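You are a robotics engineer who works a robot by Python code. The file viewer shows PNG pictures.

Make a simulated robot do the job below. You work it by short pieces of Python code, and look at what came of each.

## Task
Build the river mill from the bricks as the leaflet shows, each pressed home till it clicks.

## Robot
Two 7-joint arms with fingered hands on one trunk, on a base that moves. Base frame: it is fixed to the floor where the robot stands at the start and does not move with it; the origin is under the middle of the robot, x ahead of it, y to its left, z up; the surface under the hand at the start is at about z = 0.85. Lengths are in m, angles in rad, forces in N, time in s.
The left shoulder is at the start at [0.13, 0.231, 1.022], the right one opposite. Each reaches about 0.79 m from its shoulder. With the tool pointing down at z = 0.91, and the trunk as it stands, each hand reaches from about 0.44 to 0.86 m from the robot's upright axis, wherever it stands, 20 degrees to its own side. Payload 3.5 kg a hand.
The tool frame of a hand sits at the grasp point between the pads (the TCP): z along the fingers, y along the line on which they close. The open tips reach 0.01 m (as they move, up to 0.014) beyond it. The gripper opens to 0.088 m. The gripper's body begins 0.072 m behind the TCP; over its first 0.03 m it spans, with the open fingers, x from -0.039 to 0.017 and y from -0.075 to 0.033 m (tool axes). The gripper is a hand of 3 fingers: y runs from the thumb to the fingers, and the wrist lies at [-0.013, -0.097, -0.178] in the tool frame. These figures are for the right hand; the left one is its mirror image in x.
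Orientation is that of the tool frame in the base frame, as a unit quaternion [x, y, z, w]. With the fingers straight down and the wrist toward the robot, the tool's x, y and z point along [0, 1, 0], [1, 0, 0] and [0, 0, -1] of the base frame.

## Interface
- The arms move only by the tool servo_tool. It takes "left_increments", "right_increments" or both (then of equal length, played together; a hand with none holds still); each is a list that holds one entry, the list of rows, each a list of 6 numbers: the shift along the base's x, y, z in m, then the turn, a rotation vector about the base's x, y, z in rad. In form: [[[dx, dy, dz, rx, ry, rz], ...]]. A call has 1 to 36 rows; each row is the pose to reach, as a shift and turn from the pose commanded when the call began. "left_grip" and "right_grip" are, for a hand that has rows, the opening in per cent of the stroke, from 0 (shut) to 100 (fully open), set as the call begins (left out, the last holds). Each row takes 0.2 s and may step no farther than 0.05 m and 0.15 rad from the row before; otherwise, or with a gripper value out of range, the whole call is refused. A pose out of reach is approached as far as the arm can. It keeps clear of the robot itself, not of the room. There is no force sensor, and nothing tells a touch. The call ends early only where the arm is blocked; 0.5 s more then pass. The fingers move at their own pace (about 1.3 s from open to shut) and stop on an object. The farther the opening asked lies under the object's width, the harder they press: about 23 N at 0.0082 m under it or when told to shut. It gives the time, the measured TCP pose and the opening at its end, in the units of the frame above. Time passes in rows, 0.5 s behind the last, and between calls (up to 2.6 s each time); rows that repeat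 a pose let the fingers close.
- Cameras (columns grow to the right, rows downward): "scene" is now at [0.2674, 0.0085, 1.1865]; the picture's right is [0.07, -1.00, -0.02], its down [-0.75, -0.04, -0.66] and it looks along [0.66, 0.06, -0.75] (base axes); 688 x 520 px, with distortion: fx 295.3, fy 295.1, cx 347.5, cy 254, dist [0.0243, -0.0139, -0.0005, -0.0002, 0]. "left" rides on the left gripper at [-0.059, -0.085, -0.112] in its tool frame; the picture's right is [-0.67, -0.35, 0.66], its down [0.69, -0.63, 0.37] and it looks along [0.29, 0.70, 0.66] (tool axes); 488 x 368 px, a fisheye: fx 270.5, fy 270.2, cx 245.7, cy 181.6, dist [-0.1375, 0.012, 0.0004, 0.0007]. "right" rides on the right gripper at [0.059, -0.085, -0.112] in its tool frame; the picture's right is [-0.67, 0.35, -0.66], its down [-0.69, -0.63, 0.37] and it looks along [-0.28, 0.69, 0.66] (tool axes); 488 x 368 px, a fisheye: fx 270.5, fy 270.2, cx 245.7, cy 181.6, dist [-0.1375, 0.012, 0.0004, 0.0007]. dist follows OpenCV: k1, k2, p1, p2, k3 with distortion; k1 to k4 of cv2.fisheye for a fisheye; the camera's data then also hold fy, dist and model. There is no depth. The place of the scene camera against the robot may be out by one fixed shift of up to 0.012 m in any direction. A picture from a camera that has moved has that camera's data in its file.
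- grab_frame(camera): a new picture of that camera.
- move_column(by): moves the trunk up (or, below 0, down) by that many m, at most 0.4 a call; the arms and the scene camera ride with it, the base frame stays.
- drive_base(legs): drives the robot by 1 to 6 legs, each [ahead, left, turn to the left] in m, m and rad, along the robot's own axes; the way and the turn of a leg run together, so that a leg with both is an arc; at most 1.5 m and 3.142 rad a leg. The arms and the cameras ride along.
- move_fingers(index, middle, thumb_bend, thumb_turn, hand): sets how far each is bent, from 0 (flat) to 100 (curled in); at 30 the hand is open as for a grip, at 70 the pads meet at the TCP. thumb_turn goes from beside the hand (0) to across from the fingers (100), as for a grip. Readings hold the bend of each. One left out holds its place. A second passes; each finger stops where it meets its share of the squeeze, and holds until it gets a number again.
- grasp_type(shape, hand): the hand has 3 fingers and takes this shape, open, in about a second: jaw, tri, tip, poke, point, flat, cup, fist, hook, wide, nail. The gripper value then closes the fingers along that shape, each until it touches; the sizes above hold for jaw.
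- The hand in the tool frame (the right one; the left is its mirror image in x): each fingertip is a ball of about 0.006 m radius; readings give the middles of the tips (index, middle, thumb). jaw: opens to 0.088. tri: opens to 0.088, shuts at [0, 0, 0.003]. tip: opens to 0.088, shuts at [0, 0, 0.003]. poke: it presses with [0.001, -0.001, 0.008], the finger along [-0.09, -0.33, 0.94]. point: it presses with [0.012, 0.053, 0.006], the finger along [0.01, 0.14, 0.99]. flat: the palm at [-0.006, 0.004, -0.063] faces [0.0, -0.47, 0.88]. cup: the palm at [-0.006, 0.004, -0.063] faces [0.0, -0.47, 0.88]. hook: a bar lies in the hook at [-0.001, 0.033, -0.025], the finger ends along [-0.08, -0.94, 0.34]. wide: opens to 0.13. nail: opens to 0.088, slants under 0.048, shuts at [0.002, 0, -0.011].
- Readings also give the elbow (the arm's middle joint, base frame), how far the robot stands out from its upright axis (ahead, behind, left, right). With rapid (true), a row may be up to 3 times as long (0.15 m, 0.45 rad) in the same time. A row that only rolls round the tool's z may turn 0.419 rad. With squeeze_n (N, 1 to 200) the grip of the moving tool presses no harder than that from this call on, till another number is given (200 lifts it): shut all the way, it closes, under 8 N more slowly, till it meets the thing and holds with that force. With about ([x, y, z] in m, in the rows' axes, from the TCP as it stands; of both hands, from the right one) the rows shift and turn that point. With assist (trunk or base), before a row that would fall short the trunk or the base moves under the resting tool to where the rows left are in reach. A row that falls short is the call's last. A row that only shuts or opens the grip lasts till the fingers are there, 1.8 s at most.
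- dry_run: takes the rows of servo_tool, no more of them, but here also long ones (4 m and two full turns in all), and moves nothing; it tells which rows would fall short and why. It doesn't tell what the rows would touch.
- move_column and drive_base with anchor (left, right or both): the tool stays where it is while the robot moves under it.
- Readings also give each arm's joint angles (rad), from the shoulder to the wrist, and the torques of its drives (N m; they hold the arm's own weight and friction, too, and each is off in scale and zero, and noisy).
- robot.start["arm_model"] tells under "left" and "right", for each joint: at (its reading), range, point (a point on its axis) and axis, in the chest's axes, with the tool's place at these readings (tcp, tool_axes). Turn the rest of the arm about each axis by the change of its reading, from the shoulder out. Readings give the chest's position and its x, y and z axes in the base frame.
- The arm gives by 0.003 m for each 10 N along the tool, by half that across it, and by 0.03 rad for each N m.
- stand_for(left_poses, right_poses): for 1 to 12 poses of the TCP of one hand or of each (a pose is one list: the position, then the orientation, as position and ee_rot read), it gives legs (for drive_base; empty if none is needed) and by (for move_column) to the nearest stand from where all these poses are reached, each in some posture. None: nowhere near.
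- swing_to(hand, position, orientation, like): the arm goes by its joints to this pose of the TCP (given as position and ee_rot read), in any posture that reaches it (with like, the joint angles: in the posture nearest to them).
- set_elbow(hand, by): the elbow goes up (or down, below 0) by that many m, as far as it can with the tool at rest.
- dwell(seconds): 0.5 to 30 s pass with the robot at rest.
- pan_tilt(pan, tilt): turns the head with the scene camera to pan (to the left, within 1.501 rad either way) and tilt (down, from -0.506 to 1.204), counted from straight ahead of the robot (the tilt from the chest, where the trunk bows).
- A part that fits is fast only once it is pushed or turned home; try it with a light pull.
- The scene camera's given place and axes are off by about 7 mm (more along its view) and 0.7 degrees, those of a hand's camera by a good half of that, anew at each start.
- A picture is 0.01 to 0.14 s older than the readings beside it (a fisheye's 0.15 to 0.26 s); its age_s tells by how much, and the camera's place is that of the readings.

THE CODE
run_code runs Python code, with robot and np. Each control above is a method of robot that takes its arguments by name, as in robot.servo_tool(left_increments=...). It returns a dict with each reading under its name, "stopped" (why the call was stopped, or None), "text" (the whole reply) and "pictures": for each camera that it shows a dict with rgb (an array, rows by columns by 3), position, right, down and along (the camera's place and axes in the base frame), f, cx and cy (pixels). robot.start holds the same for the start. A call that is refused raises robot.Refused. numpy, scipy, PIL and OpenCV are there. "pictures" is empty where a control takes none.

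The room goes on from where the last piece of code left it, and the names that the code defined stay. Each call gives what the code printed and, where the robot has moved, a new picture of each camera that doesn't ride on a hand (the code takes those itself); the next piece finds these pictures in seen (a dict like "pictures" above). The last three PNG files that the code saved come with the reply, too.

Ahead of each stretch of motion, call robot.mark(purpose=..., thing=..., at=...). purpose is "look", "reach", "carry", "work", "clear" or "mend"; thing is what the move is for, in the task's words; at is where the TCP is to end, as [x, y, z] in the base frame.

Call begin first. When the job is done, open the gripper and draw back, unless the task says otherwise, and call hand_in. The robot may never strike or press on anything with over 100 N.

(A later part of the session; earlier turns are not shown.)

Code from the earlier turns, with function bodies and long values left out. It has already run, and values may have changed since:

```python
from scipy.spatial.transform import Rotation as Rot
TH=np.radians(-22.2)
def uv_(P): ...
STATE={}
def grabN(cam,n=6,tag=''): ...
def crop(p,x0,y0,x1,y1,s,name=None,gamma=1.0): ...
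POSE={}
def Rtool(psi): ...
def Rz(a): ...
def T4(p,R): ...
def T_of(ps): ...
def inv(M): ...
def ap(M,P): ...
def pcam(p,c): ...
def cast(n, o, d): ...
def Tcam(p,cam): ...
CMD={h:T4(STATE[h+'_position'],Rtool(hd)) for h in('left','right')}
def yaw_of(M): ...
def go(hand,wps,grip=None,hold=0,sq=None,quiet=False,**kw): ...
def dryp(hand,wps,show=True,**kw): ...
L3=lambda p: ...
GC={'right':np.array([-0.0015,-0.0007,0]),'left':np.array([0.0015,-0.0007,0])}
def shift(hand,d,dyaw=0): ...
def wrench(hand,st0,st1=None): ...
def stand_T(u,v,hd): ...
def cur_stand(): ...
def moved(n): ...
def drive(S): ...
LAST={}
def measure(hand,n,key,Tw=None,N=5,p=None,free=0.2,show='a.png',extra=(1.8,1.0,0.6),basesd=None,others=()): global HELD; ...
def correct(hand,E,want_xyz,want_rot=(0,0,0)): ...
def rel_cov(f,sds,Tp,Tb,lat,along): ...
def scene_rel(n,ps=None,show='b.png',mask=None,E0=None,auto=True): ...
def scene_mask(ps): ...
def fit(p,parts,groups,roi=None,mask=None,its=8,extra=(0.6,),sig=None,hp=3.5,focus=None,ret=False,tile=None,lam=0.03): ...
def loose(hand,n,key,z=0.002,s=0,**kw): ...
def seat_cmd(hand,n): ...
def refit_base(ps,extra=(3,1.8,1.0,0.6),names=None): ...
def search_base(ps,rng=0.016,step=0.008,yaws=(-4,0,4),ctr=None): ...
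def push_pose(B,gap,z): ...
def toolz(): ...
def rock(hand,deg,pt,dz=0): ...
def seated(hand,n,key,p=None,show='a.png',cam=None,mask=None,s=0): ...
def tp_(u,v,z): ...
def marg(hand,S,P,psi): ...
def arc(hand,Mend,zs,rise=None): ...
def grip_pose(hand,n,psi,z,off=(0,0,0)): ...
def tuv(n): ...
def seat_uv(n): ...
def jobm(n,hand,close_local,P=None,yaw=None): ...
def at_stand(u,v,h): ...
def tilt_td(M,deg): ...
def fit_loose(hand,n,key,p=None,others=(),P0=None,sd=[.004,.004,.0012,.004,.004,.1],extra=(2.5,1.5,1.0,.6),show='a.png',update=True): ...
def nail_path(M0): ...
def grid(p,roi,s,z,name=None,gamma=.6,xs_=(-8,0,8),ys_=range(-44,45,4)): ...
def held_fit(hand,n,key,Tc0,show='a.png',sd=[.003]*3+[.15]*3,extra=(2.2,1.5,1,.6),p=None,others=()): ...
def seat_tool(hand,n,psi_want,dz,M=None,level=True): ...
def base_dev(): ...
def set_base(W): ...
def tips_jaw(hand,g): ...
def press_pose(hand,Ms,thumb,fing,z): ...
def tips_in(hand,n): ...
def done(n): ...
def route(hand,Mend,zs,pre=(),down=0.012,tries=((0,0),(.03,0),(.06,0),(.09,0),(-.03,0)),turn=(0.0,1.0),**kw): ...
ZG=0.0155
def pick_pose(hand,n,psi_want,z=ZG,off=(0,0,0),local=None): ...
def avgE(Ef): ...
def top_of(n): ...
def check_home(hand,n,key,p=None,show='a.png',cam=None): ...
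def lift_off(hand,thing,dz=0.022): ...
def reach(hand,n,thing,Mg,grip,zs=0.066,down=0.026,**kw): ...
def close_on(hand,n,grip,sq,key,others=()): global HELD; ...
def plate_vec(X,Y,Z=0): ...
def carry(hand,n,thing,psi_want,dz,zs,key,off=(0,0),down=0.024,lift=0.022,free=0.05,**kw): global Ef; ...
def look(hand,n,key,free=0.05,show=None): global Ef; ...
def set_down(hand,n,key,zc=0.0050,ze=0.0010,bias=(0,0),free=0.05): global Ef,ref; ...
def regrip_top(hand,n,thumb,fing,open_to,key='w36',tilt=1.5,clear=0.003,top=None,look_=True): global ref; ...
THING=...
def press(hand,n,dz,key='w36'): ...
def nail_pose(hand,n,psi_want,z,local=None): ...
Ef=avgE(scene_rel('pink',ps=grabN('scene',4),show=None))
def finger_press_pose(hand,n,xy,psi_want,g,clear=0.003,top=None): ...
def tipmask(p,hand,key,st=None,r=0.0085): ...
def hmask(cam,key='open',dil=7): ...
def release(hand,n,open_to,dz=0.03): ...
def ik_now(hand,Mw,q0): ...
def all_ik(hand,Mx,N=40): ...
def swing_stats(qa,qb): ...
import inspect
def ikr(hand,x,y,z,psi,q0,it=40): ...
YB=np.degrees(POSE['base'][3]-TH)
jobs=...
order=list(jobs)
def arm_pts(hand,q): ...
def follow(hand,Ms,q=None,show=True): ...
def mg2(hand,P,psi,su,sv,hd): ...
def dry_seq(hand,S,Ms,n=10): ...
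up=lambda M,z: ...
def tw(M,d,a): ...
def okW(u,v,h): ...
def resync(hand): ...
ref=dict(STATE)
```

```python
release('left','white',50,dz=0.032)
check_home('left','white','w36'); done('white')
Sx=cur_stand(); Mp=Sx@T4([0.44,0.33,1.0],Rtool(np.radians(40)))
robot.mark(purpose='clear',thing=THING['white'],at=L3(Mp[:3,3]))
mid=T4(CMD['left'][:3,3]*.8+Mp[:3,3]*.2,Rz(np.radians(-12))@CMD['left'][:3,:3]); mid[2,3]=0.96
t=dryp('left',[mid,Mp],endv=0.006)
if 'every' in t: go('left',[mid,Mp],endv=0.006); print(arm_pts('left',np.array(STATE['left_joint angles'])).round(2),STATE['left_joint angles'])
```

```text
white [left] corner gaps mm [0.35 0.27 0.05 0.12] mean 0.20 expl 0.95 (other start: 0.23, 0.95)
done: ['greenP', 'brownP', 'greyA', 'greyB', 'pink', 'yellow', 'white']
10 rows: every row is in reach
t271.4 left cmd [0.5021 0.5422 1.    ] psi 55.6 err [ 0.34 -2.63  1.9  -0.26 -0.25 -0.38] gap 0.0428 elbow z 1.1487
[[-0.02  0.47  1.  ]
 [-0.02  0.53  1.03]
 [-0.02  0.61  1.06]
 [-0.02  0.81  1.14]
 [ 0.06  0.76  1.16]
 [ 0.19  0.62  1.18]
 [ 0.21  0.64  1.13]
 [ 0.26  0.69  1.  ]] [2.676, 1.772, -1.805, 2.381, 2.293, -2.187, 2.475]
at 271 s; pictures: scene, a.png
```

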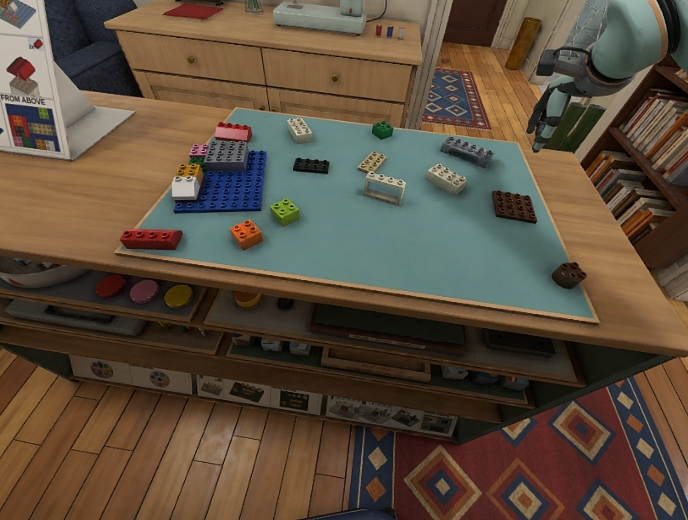

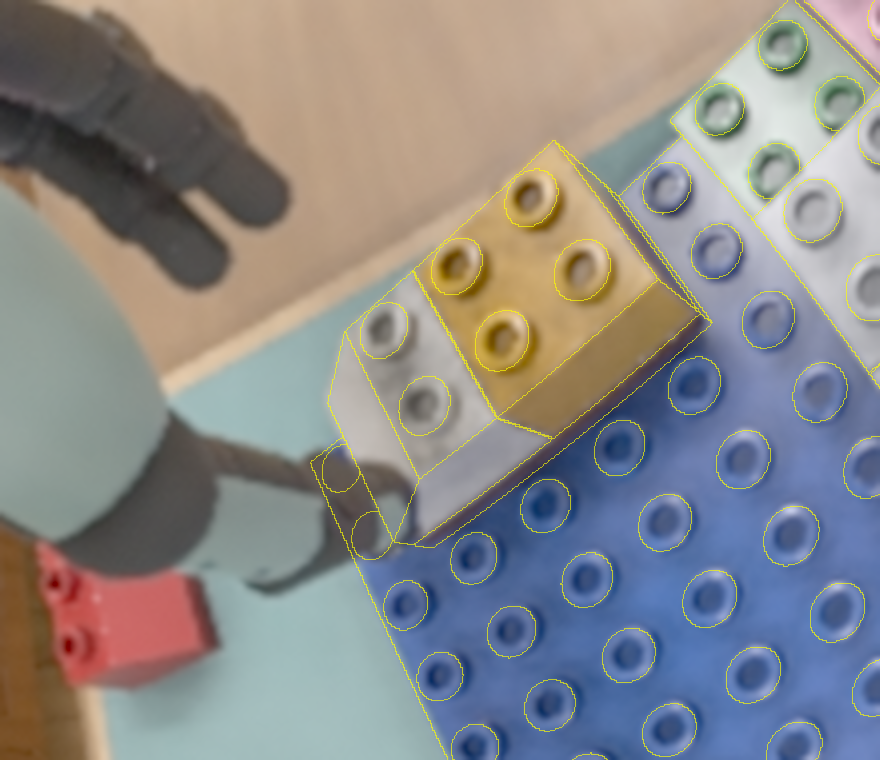

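```python
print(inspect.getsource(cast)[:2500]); print(GC, ZG)
pr=grabN('right',4,'arch look'); Ti=inv(Tcam(pr,'right')); c=pcam(pr,(Ti@T_of(POSE['arch']))[:3,3])[0]; print(c)
crop(pr,0,0,488,368,3,'a.png',.6)
ps=grabN('scene',4); crop(ps,420,120,520,200,10,'b.png',.6)
```

```text
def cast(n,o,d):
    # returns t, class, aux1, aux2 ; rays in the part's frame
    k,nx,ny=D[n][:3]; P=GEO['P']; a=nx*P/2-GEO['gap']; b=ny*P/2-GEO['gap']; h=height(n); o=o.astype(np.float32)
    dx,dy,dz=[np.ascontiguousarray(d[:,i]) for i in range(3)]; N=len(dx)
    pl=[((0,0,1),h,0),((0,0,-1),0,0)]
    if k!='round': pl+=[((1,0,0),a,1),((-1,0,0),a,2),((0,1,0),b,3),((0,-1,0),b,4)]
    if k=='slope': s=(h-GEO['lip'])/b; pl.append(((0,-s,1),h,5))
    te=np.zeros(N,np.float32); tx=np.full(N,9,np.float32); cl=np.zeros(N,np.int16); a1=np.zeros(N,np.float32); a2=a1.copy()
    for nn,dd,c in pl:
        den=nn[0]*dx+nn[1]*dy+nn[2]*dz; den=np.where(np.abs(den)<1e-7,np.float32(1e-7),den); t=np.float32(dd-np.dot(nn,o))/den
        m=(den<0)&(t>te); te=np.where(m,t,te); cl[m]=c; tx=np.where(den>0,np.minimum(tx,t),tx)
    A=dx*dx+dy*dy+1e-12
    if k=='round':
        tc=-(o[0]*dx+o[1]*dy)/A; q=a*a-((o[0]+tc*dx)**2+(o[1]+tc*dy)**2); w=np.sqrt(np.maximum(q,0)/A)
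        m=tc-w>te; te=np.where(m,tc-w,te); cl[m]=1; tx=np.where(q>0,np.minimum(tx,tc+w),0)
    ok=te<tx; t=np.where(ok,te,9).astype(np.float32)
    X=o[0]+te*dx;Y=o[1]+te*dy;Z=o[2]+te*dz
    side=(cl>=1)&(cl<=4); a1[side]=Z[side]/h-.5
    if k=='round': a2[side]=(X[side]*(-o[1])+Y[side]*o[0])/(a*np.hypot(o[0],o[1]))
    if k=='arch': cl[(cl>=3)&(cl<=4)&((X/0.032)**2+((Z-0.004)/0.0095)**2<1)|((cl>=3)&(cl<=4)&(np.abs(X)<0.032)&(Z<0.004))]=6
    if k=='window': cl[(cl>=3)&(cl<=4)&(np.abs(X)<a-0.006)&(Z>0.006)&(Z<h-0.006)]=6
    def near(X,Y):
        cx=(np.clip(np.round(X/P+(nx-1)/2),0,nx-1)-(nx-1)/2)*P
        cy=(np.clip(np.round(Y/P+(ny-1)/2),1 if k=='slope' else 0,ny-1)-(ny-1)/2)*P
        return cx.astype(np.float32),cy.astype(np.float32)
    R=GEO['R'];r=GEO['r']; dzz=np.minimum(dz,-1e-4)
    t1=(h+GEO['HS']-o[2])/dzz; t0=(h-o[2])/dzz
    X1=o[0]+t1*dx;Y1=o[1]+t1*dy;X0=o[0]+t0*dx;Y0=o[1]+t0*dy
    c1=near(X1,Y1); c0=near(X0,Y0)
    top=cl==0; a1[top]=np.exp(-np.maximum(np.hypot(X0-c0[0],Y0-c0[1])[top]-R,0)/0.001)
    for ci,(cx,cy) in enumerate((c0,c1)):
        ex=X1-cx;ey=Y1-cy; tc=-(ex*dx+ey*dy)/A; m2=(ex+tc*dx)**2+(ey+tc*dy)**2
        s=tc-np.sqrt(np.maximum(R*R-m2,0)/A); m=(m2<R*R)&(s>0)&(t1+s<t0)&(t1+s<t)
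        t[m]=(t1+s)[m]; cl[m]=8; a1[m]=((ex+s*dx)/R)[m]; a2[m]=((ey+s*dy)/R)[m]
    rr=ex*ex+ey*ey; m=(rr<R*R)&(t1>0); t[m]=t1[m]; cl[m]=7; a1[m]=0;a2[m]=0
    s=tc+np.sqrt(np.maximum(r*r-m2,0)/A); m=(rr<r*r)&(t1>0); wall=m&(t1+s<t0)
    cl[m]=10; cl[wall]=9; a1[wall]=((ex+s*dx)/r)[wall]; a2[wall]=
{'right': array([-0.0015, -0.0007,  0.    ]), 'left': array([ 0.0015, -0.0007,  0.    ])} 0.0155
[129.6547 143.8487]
at 271 s; pictures: a.png, b.png
```

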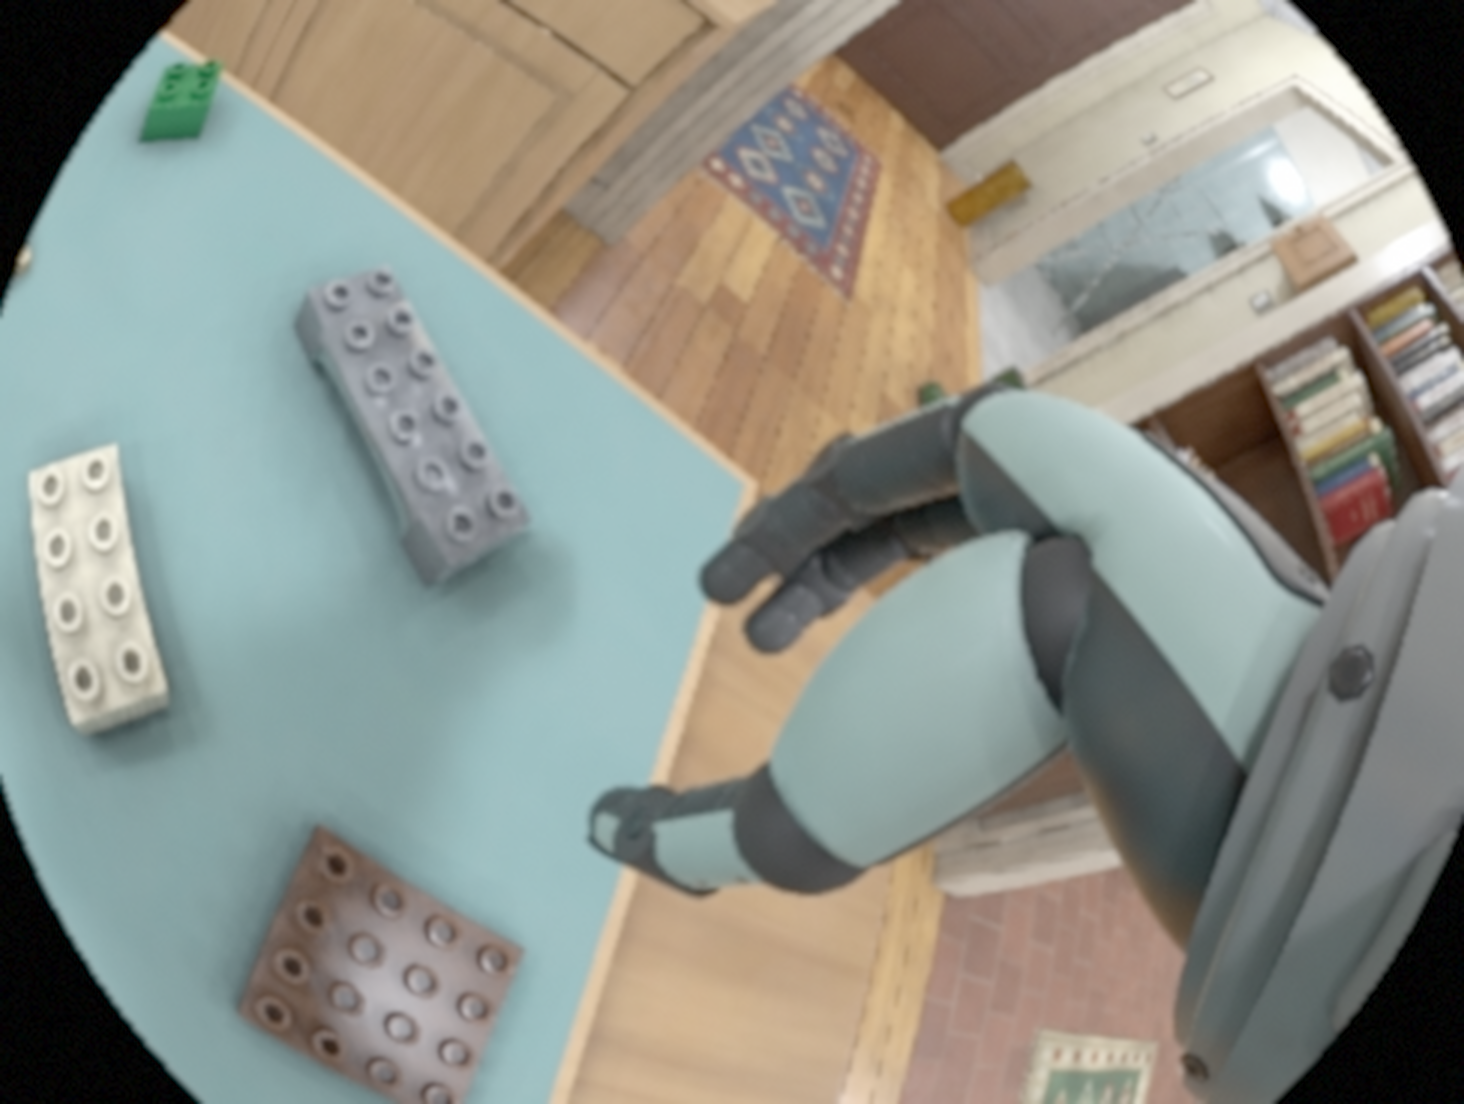

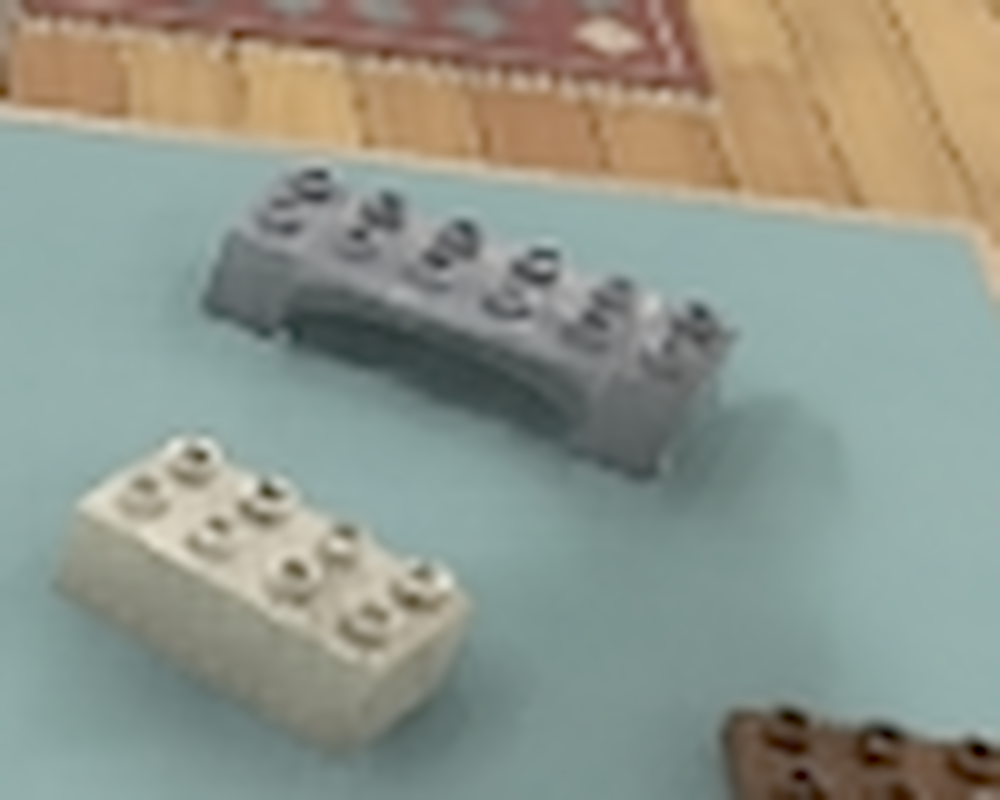

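```python
su,sv,hh=np.meshgrid(np.arange(0.0,.101,.01),np.arange(0.46,.70,.01),np.arange(-8,20,1.),indexing='ij'); JM={}
for n in jobs:
    for c in jobs[n]: JM[(n,'right',(c,))]=jobm(n,'right',c)
JM[('brown44','right',('edge',))]=np.minimum(mg2('right',(.6,.004),-4,su,sv,hh),mg2('right',seat_uv('brown44'),YB-180,su,sv,hh))
best={n:JM[(n,'right',(jobs[n][0],))] for n in jobs}; best['brown44']=JM[('brown44','right',('edge',))]
for a,b in ((0,5),(0,6),(0,7),(5,8),(6,8),(6,9),(6,10),(8,13),(9,13),(10,13)):
    s=np.min([best[n] for n in order[a:b]],0); ix=np.unravel_index(s.argmax(),s.shape); print(order[a],'..',order[b-1],round(s.max(),2),su[ix].round(2),sv[ix].round(2),hh[ix])
at_stand(.08,.58,0)
```

```text
arch .. window 0.38 0.08 0.6 3.0
arch .. brown44 0.02 0.08 0.47 7.0
arch .. redF -0.16 0.09 0.51 8.0
brown44 .. redN -0.13 0.06 0.46 17.0
redF .. redN 0.34 0.06 0.59 19.0
redF .. black 0.31 0.03 0.62 18.0
redF .. orange 0.06 0.06 0.5 18.0
black .. lime 0.26 0.03 0.55 2.0
orange .. lime 0.26 0.03 0.55 2.0
round .. lime 0.28 0.02 0.55 5.0
  arch [('right', 90, 0.26)]
  tan [('right', 90, 0.26)]
  creamB [('right', 90, 0.25)]
  creamA [('right', 90, 0.25), ('right', 0, 0.07)]
  window [('right', 0, 0.4), ('right', 90, 0.09)]
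  brown44 [('right', 0, 0.33)]
  redF []
  redN []
  black [('right', 90, 0.38)]
  orange [('right', 0, 0.08)]
  round [('right', 0, 0.14)]
  green22 [('right', 0, 0.14)]
  lime [('right', 0, 0.13)]
at 271 s; pictures: none, as the robot has not moved
```

```python
Mg=pick_pose('right','arch',-30,z=0.0185,local=90)
robot.mark(purpose='reach',thing=THING['arch'],at=L3(Mg[:3,3]))
drive(stand_T(.075,.595,2))
resync('left'); resync('right')
ps=grabN('scene',4); Pb,f=refit_base(ps); print(Pb-POSE['base'])
print(uv_(CMD['left'][:3,3]),uv_(CMD['right'][:3,3]),np.degrees(yaw_of(CMD['right'])-TH), np.degrees(yaw_of(Mg)-TH))
```

```text
drive [ 0.201  0.313 -0.238] None [0.0828 0.6063] 1.92 [array([-8.4, -5.1, -0.2, -0.2,  0.1,  0.1]), array([-5.6, -2.7, -0.5,  0.2,  0.1,  0.3])]
resync left [-9.3 -6.2 -2.2] 0.08
resync right [-5.2 -2.1  0. ] 0.4
base moved [-0.64  0.51 -0.25  0.02  0.05  0.01] expl 0.95
[ 0.0006 -0.0006  0.      0.0002]
[[0.5053 0.9416 1.    ]] [[0.7677 0.2459 0.9438]] -23.301090072420834 -27.64012534759444
at 274 s; pictures: scene
```

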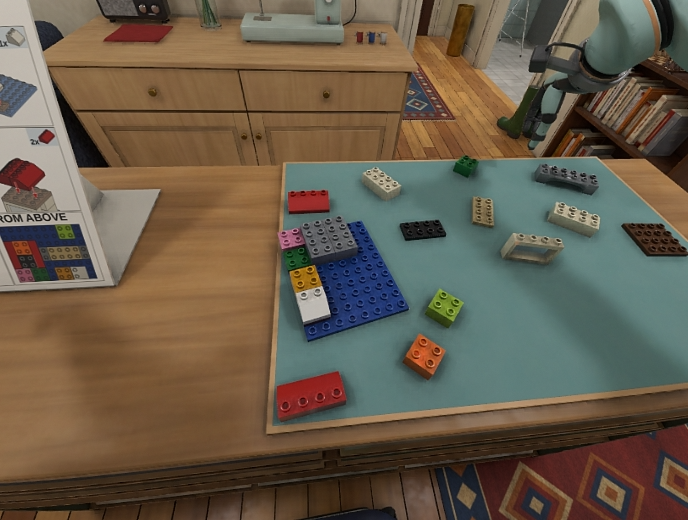

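```python
fit_loose('right','arch','w36',others=('creamB',),show=None)
Mg=pick_pose('right','arch',-30,z=0.0185,local=90)
reach('right','arch',THING['arch'],Mg,52,zs=0.075,down=0.03)
M,Wc=fit_loose('right','arch','w36',others=('creamB',)); print((ap(inv(M),np.array(STATE['right_fingertips']))*1e3).round(1))
```

```text
arch in tool [-98.4  20.6  85.1] table [0.7476 0.1475 0.8586] yaw -116.9 cmd frame [0.7477 0.1474 0.8587] expl 0.94 moved [-0.5  0.8 -0.2  0.3  0.   0.7]
t276.0 right cmd [ 0.7495 -0.1455  0.8773] psi -26.9 err [-0.74  0.48 -1.03  0.32  0.12 -0.02] gap 0.0445 elbow z 1.0959
arch in tool [ 0.  -2.4 18.6] table [0.7467 0.1486 0.8591] yaw -117.2 cmd frame [0.7468 0.1496 0.8587] expl 0.94 moved [-0.6 -1.3  0.2 -0.4  0.3 -0.2]
[[ -6.1  30.   15.1]
 [  9.2  30.4  16. ]
 [  0.  -26.3  17.2]]
at 276 s; pictures: scene, a.png
```

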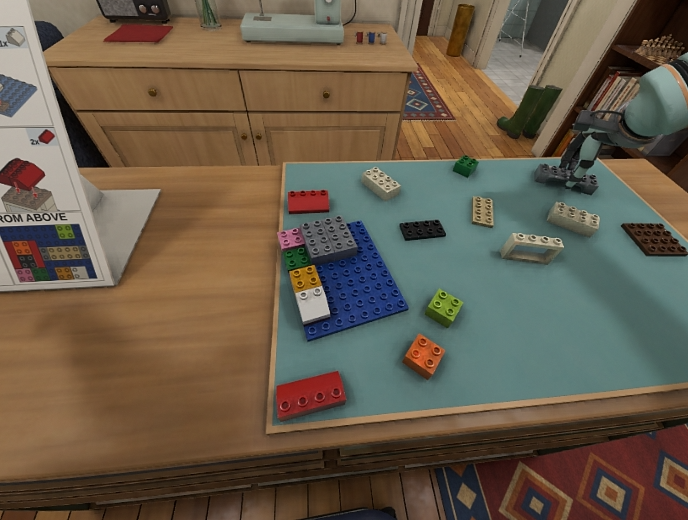

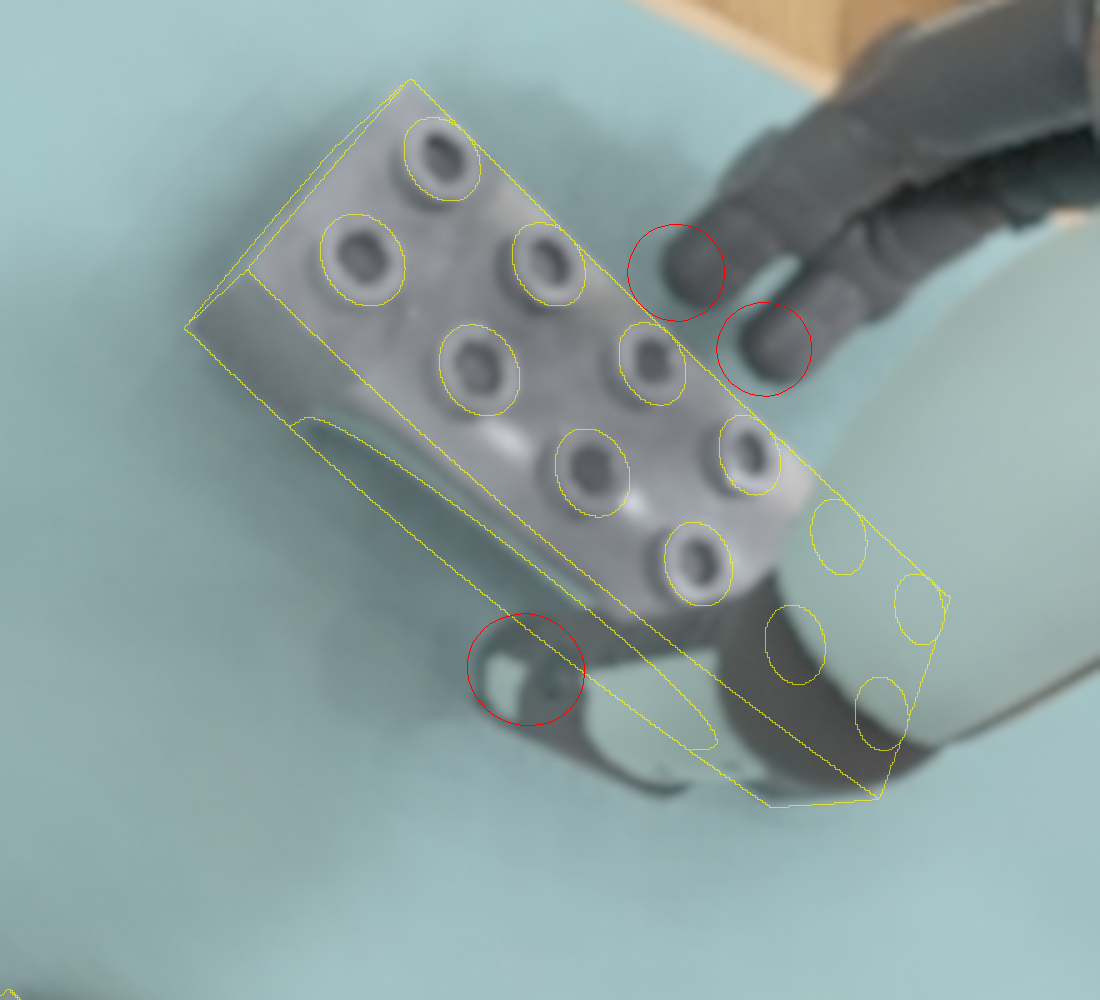

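```python
go('right',[shift('right',[0,0,-0.0005])],grip=19,sq=9)
HELD=held_fit('right','arch','w36',M,sd=[.003]*3+[.05]*3,extra=(1.8,1,.6)); print(STATE['right_bend'])
```

```text
t277.3 right cmd [ 0.7495 -0.1455  0.8768] psi -26.9 err [-0.54  0.68 -0.33  0.43  0.16  0.09] gap 0.027 elbow z 1.0959
arch in tool mm [-0.02 -1.21 16.91] up axis deg [-0.8  1. ] x axis -180.0 expl 0.89 tips in part [[-4.7, 19.4, 14.3], [8.8, 21.6, 14.4], [-1.5, -18.6, 14.3]]
[58.0, 57.0, 58.0, 100.0]
at 277 s; pictures: scene, a.png
```

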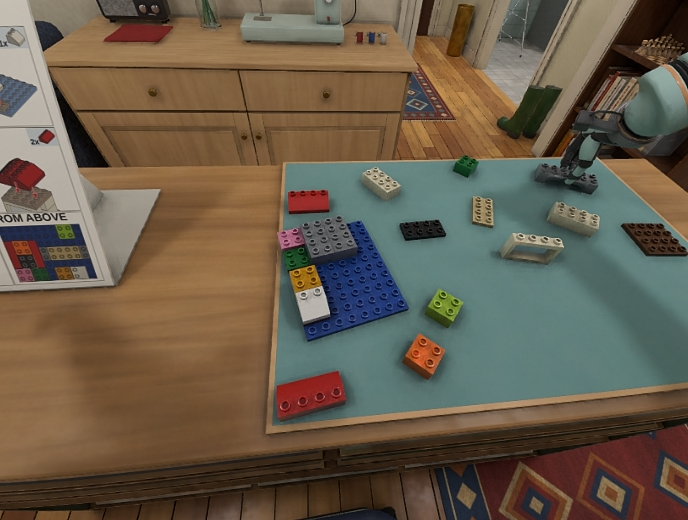

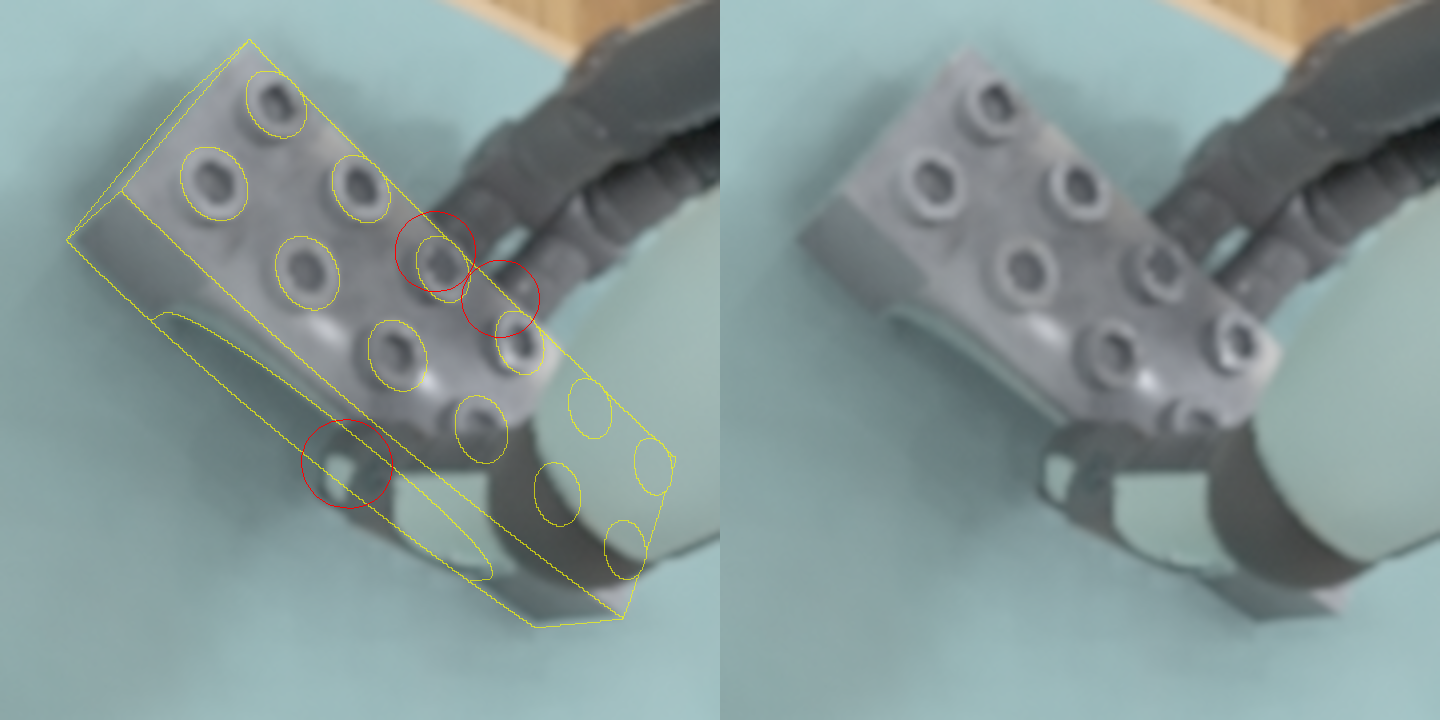

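```python
moved('arch')
carry('right','arch',THING['arch'],-76,0.009,0.078,'w36',off=(0.003,0.0015),down=0.027); base_dev(); print(tips_in('right','arch'),STATE['right_joint angles'])
```

```text
t281.6 right cmd [0.7127 0.3206 0.8911] psi -76.1 err [ 0.07  0.47 -1.64 -0.01 -0.11 -0.04] gap 0.0271 elbow z 1.1447
arch vs seat dXYZ [ 3.46 -0.03  5.92] rot [ 0.29  1.06 -1.39] expl 0.94 sd mm [[0.01, 0.02, 0.03], [0.07, 0.15, 0.14]] | base shift [-0.3  2.3 -0.9 -0.2 -0.2 -0. ]
   in tool [-0.36 -0.64 18.37] tilt [-0.8 -0.2]
   scene dXYZ [3.55 0.63 5.77] rot [ 0.33  1.21 -2.98] expl 0.94 chi 1.4 => fused [3.58 0.24 5.64] +- [0.22 0.31 0.46]
base off: mm [-0.3  2.3 -1. ] deg [-0.24 -0.15 -0.03]
[[-1.3, 19.0, 21.5], [12.2, 19.6, 21.4], [2.5, -19.5, 23.0]] [2.279, 0.632, -1.606, 1.866, -2.25, 2.452, -1.1]
at 282 s; pictures: scene, a.png
```

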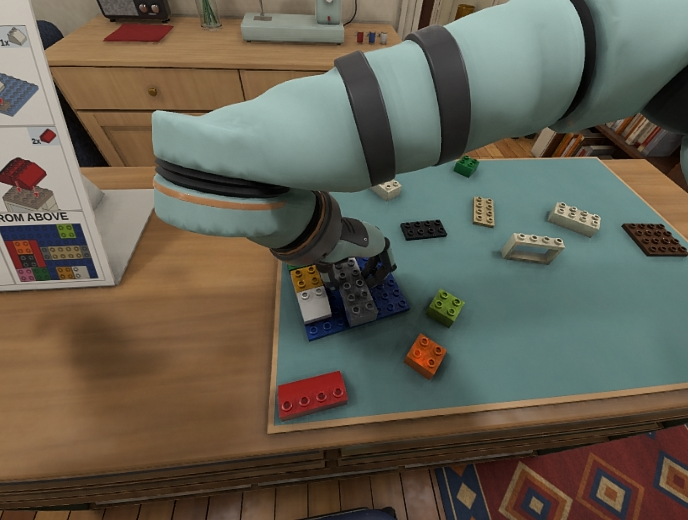

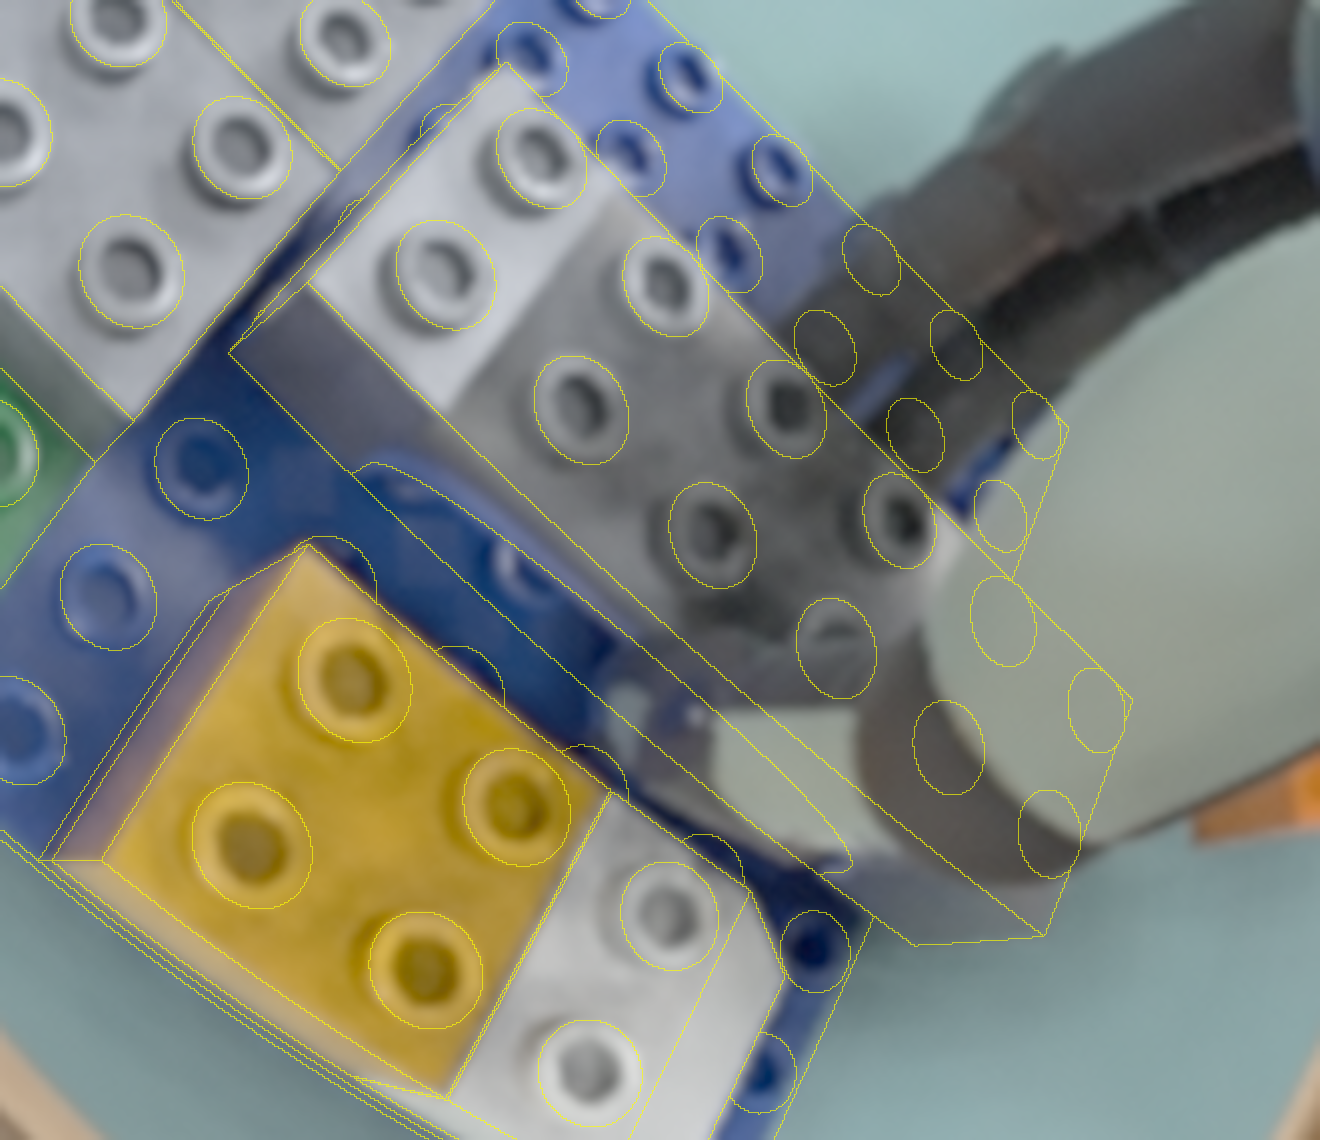

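```python
ref=dict(STATE)
go('right',[correct('right',Ef,[0.0005,0,0.0056])],v=0.004,acc=0.004,endv=0.001,blend=0.0005)
print('F',wrench('right',ref).round(1)); look('right','arch','w36',show='b.png'); base_dev()
```

```text
t282.5 right cmd [0.7162 0.3203 0.8911] psi -74.3 err [-0.77  0.41 -2.29 -0.04 -0.05  0.05] gap 0.0271 elbow z 1.1469
F [-0.1 -0.2 -0.8]
arch vs seat dXYZ [0.74 0.96 6.58] rot [-0.55  0.42  0.74] expl 0.94 sd mm [[0.01, 0.02, 0.03], [0.09, 0.16, 0.14]] | base shift [-0.   0.7 -0.3 -0.1 -0.2  0.2]
   in tool [-0.19 -1.36 17.91] tilt [-1.3  0.4]
   scene dXYZ [0.77 1.16 6.21] rot [-0.77  0.21  0.16] expl 0.94 chi 0.1 => fused [0.83 1.08 6.39] +- [0.21 0.3  0.42]
base off: mm [ 0.   0.6 -0.4] deg [-0.06 -0.21  0.18]
at 282 s; pictures: scene, a.png, b.png
```

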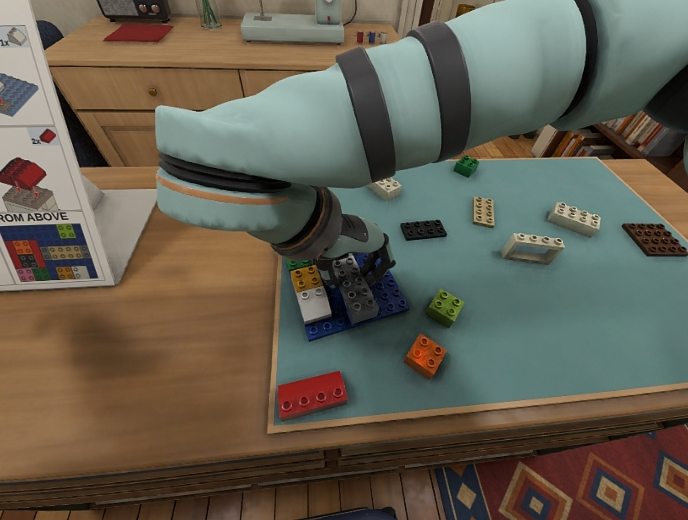

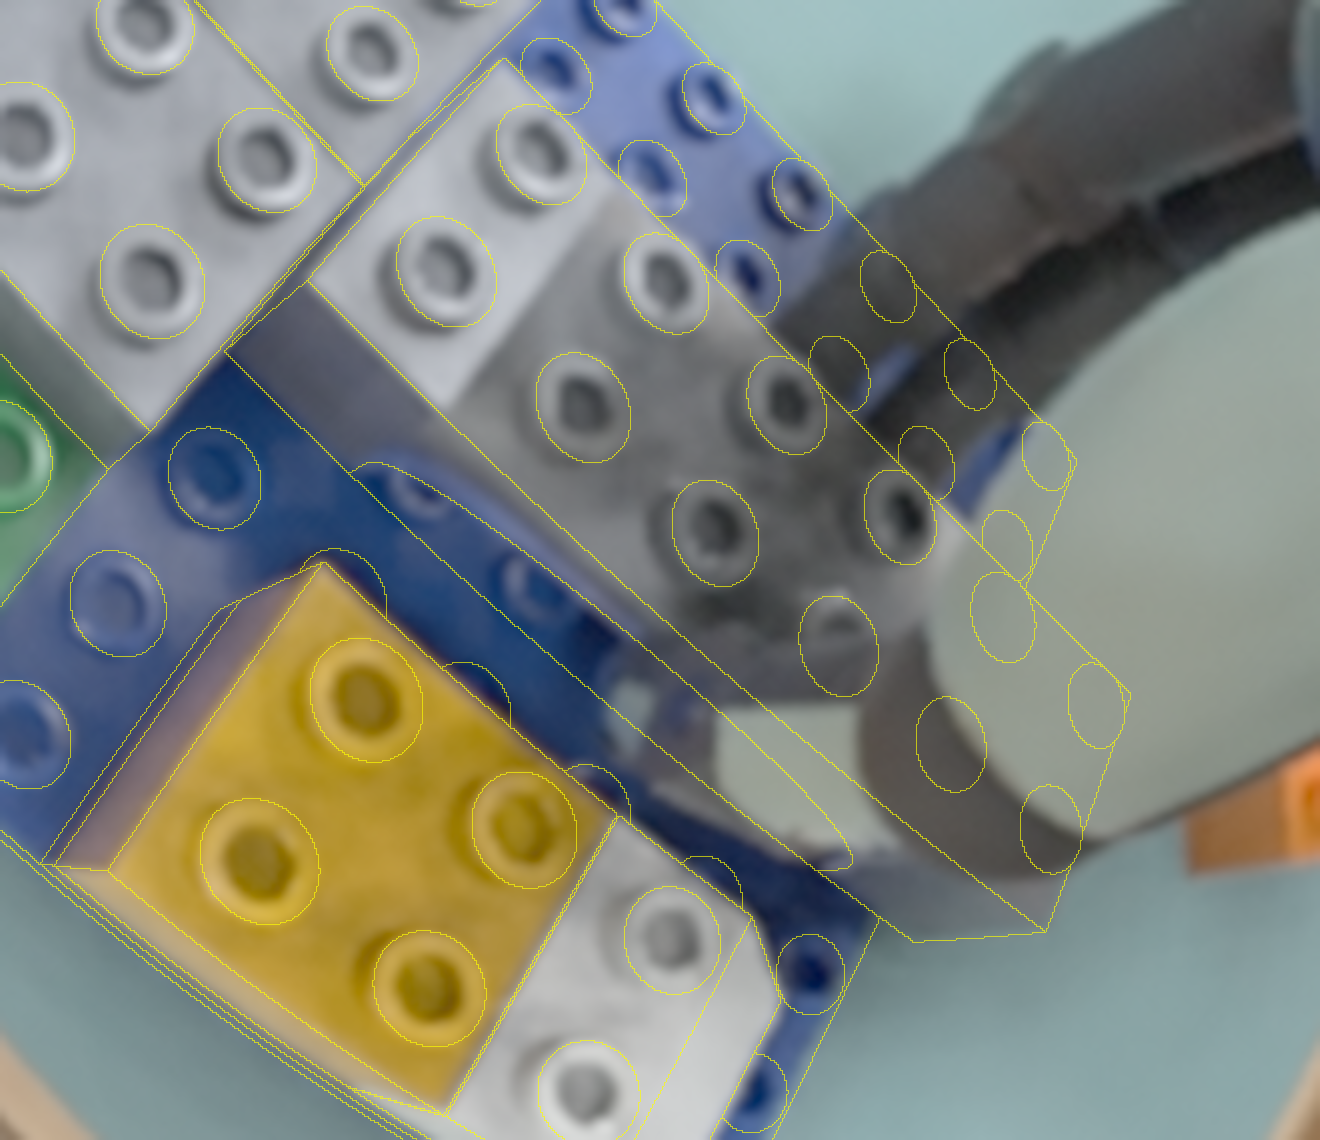

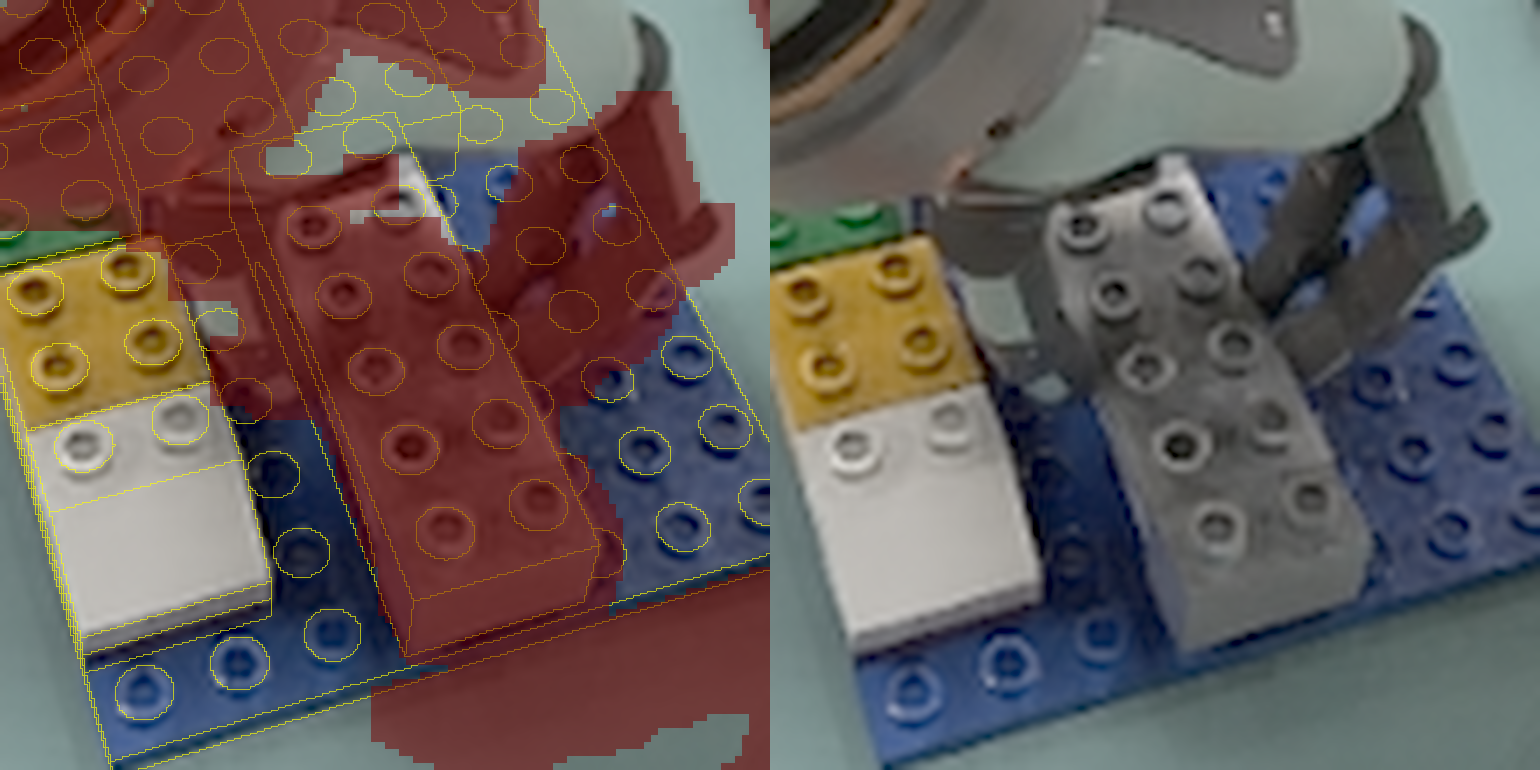

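```python
Ef=LAST['E'].copy()
set_down('right','arch','w36',zc=0.0052,ze=0.0012,bias=(0.0001,0))
```

```text
t283.5 right cmd [0.7171 0.3213 0.8857] psi -75.0 err [-2.27  0.51 -0.32 -0.12 -0.28 -0.12] gap 0.0275 elbow z 1.1457
F [1.9 1.7 5. ]
arch vs seat dXYZ [-0.21 -0.07  3.19] rot [0.01 0.43 0.27] expl 0.94 sd mm [[0.01, 0.02, 0.03], [0.08, 0.14, 0.13]] | base shift [-0.   0.  -0.1 -0.   0.  -0. ]
   scene dXYZ [-0.49 -1.12  3.48] rot [ 0.04  0.75 -2.18] expl 0.94 chi 3.1 => fused [-0.43 -0.51  3.69] +- [0.22 0.3  0.43]
tips [[-5.5, 19.2, 17.7], [8.0, 20.0, 17.9], [0.3, -18.9, 18.4]]
at 283 s; pictures: scene, a.png
```

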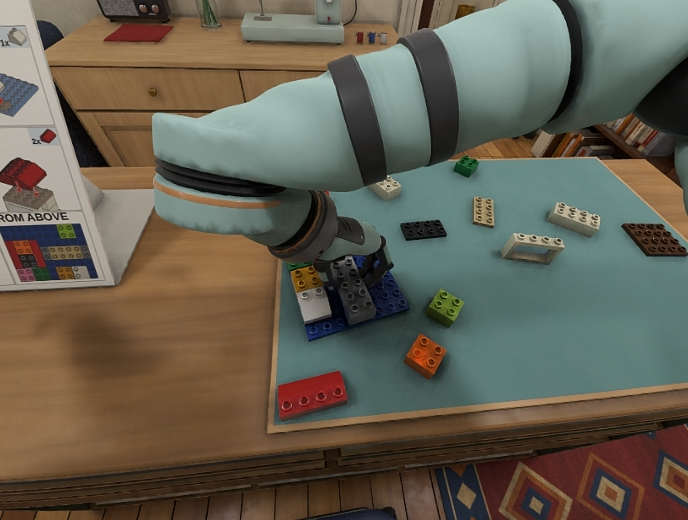

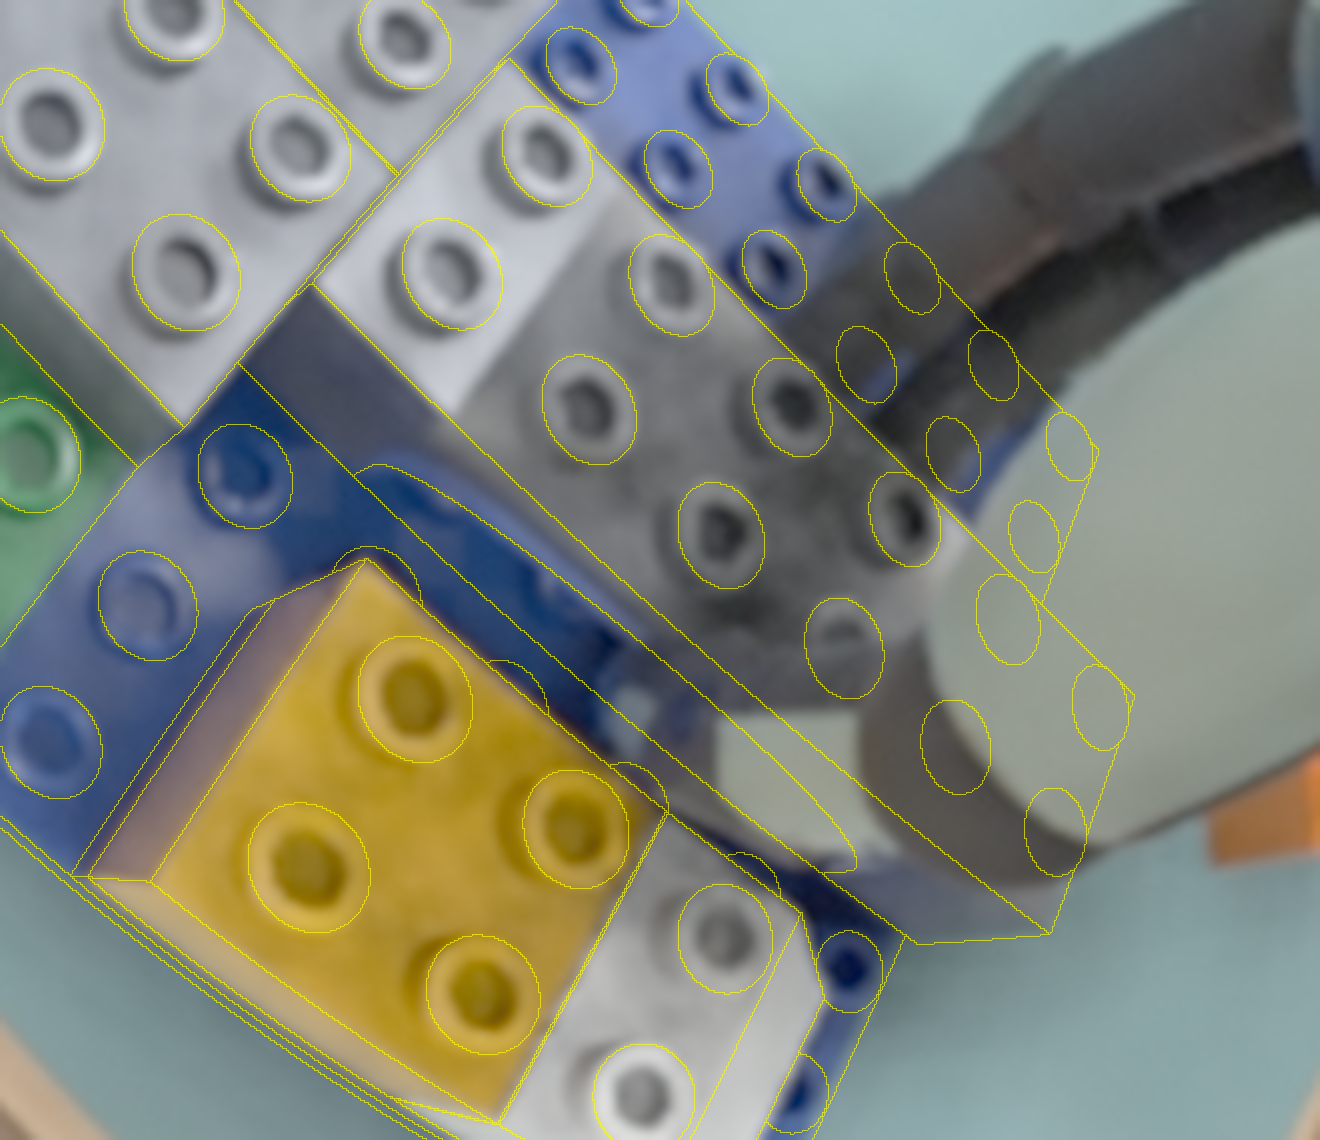

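```python
robot.mark(purpose='work',thing=THING['arch'],at=L3(CMD['right'][:3,3]-[0,0,0.003]))
go('right',[shift('right',[0,0,-0.0065])],grip=15,sq=16,v=0.0025,endv=0.0006,acc=0.002); print('F',wrench('right',ref).round(1))
z=check_home('right','arch','w36'); print(tips_in('right','arch')); base_dev()
```

```text
t284.5 right cmd [0.7171 0.3213 0.8792] psi -75.0 err [-0.67  0.41  4.08 -0.02 -0.4  -0.24] gap 0.027 elbow z 1.1399
F [ 0.4  3.7 10.4]
arch [right] corner gaps mm [2.61 0.64 0.04 2.01] mean 1.33 expl 0.93 (other start: 1.20, 0.93)
[[-5.5, 19.4, 14.2], [8.3, 20.7, 14.8], [0.5, -18.3, 15.3]]
base off: mm [-0.4 -0.3 -0.3] deg [-0.13 -0.02 -0.02]
at 285 s; pictures: scene, a.png
```

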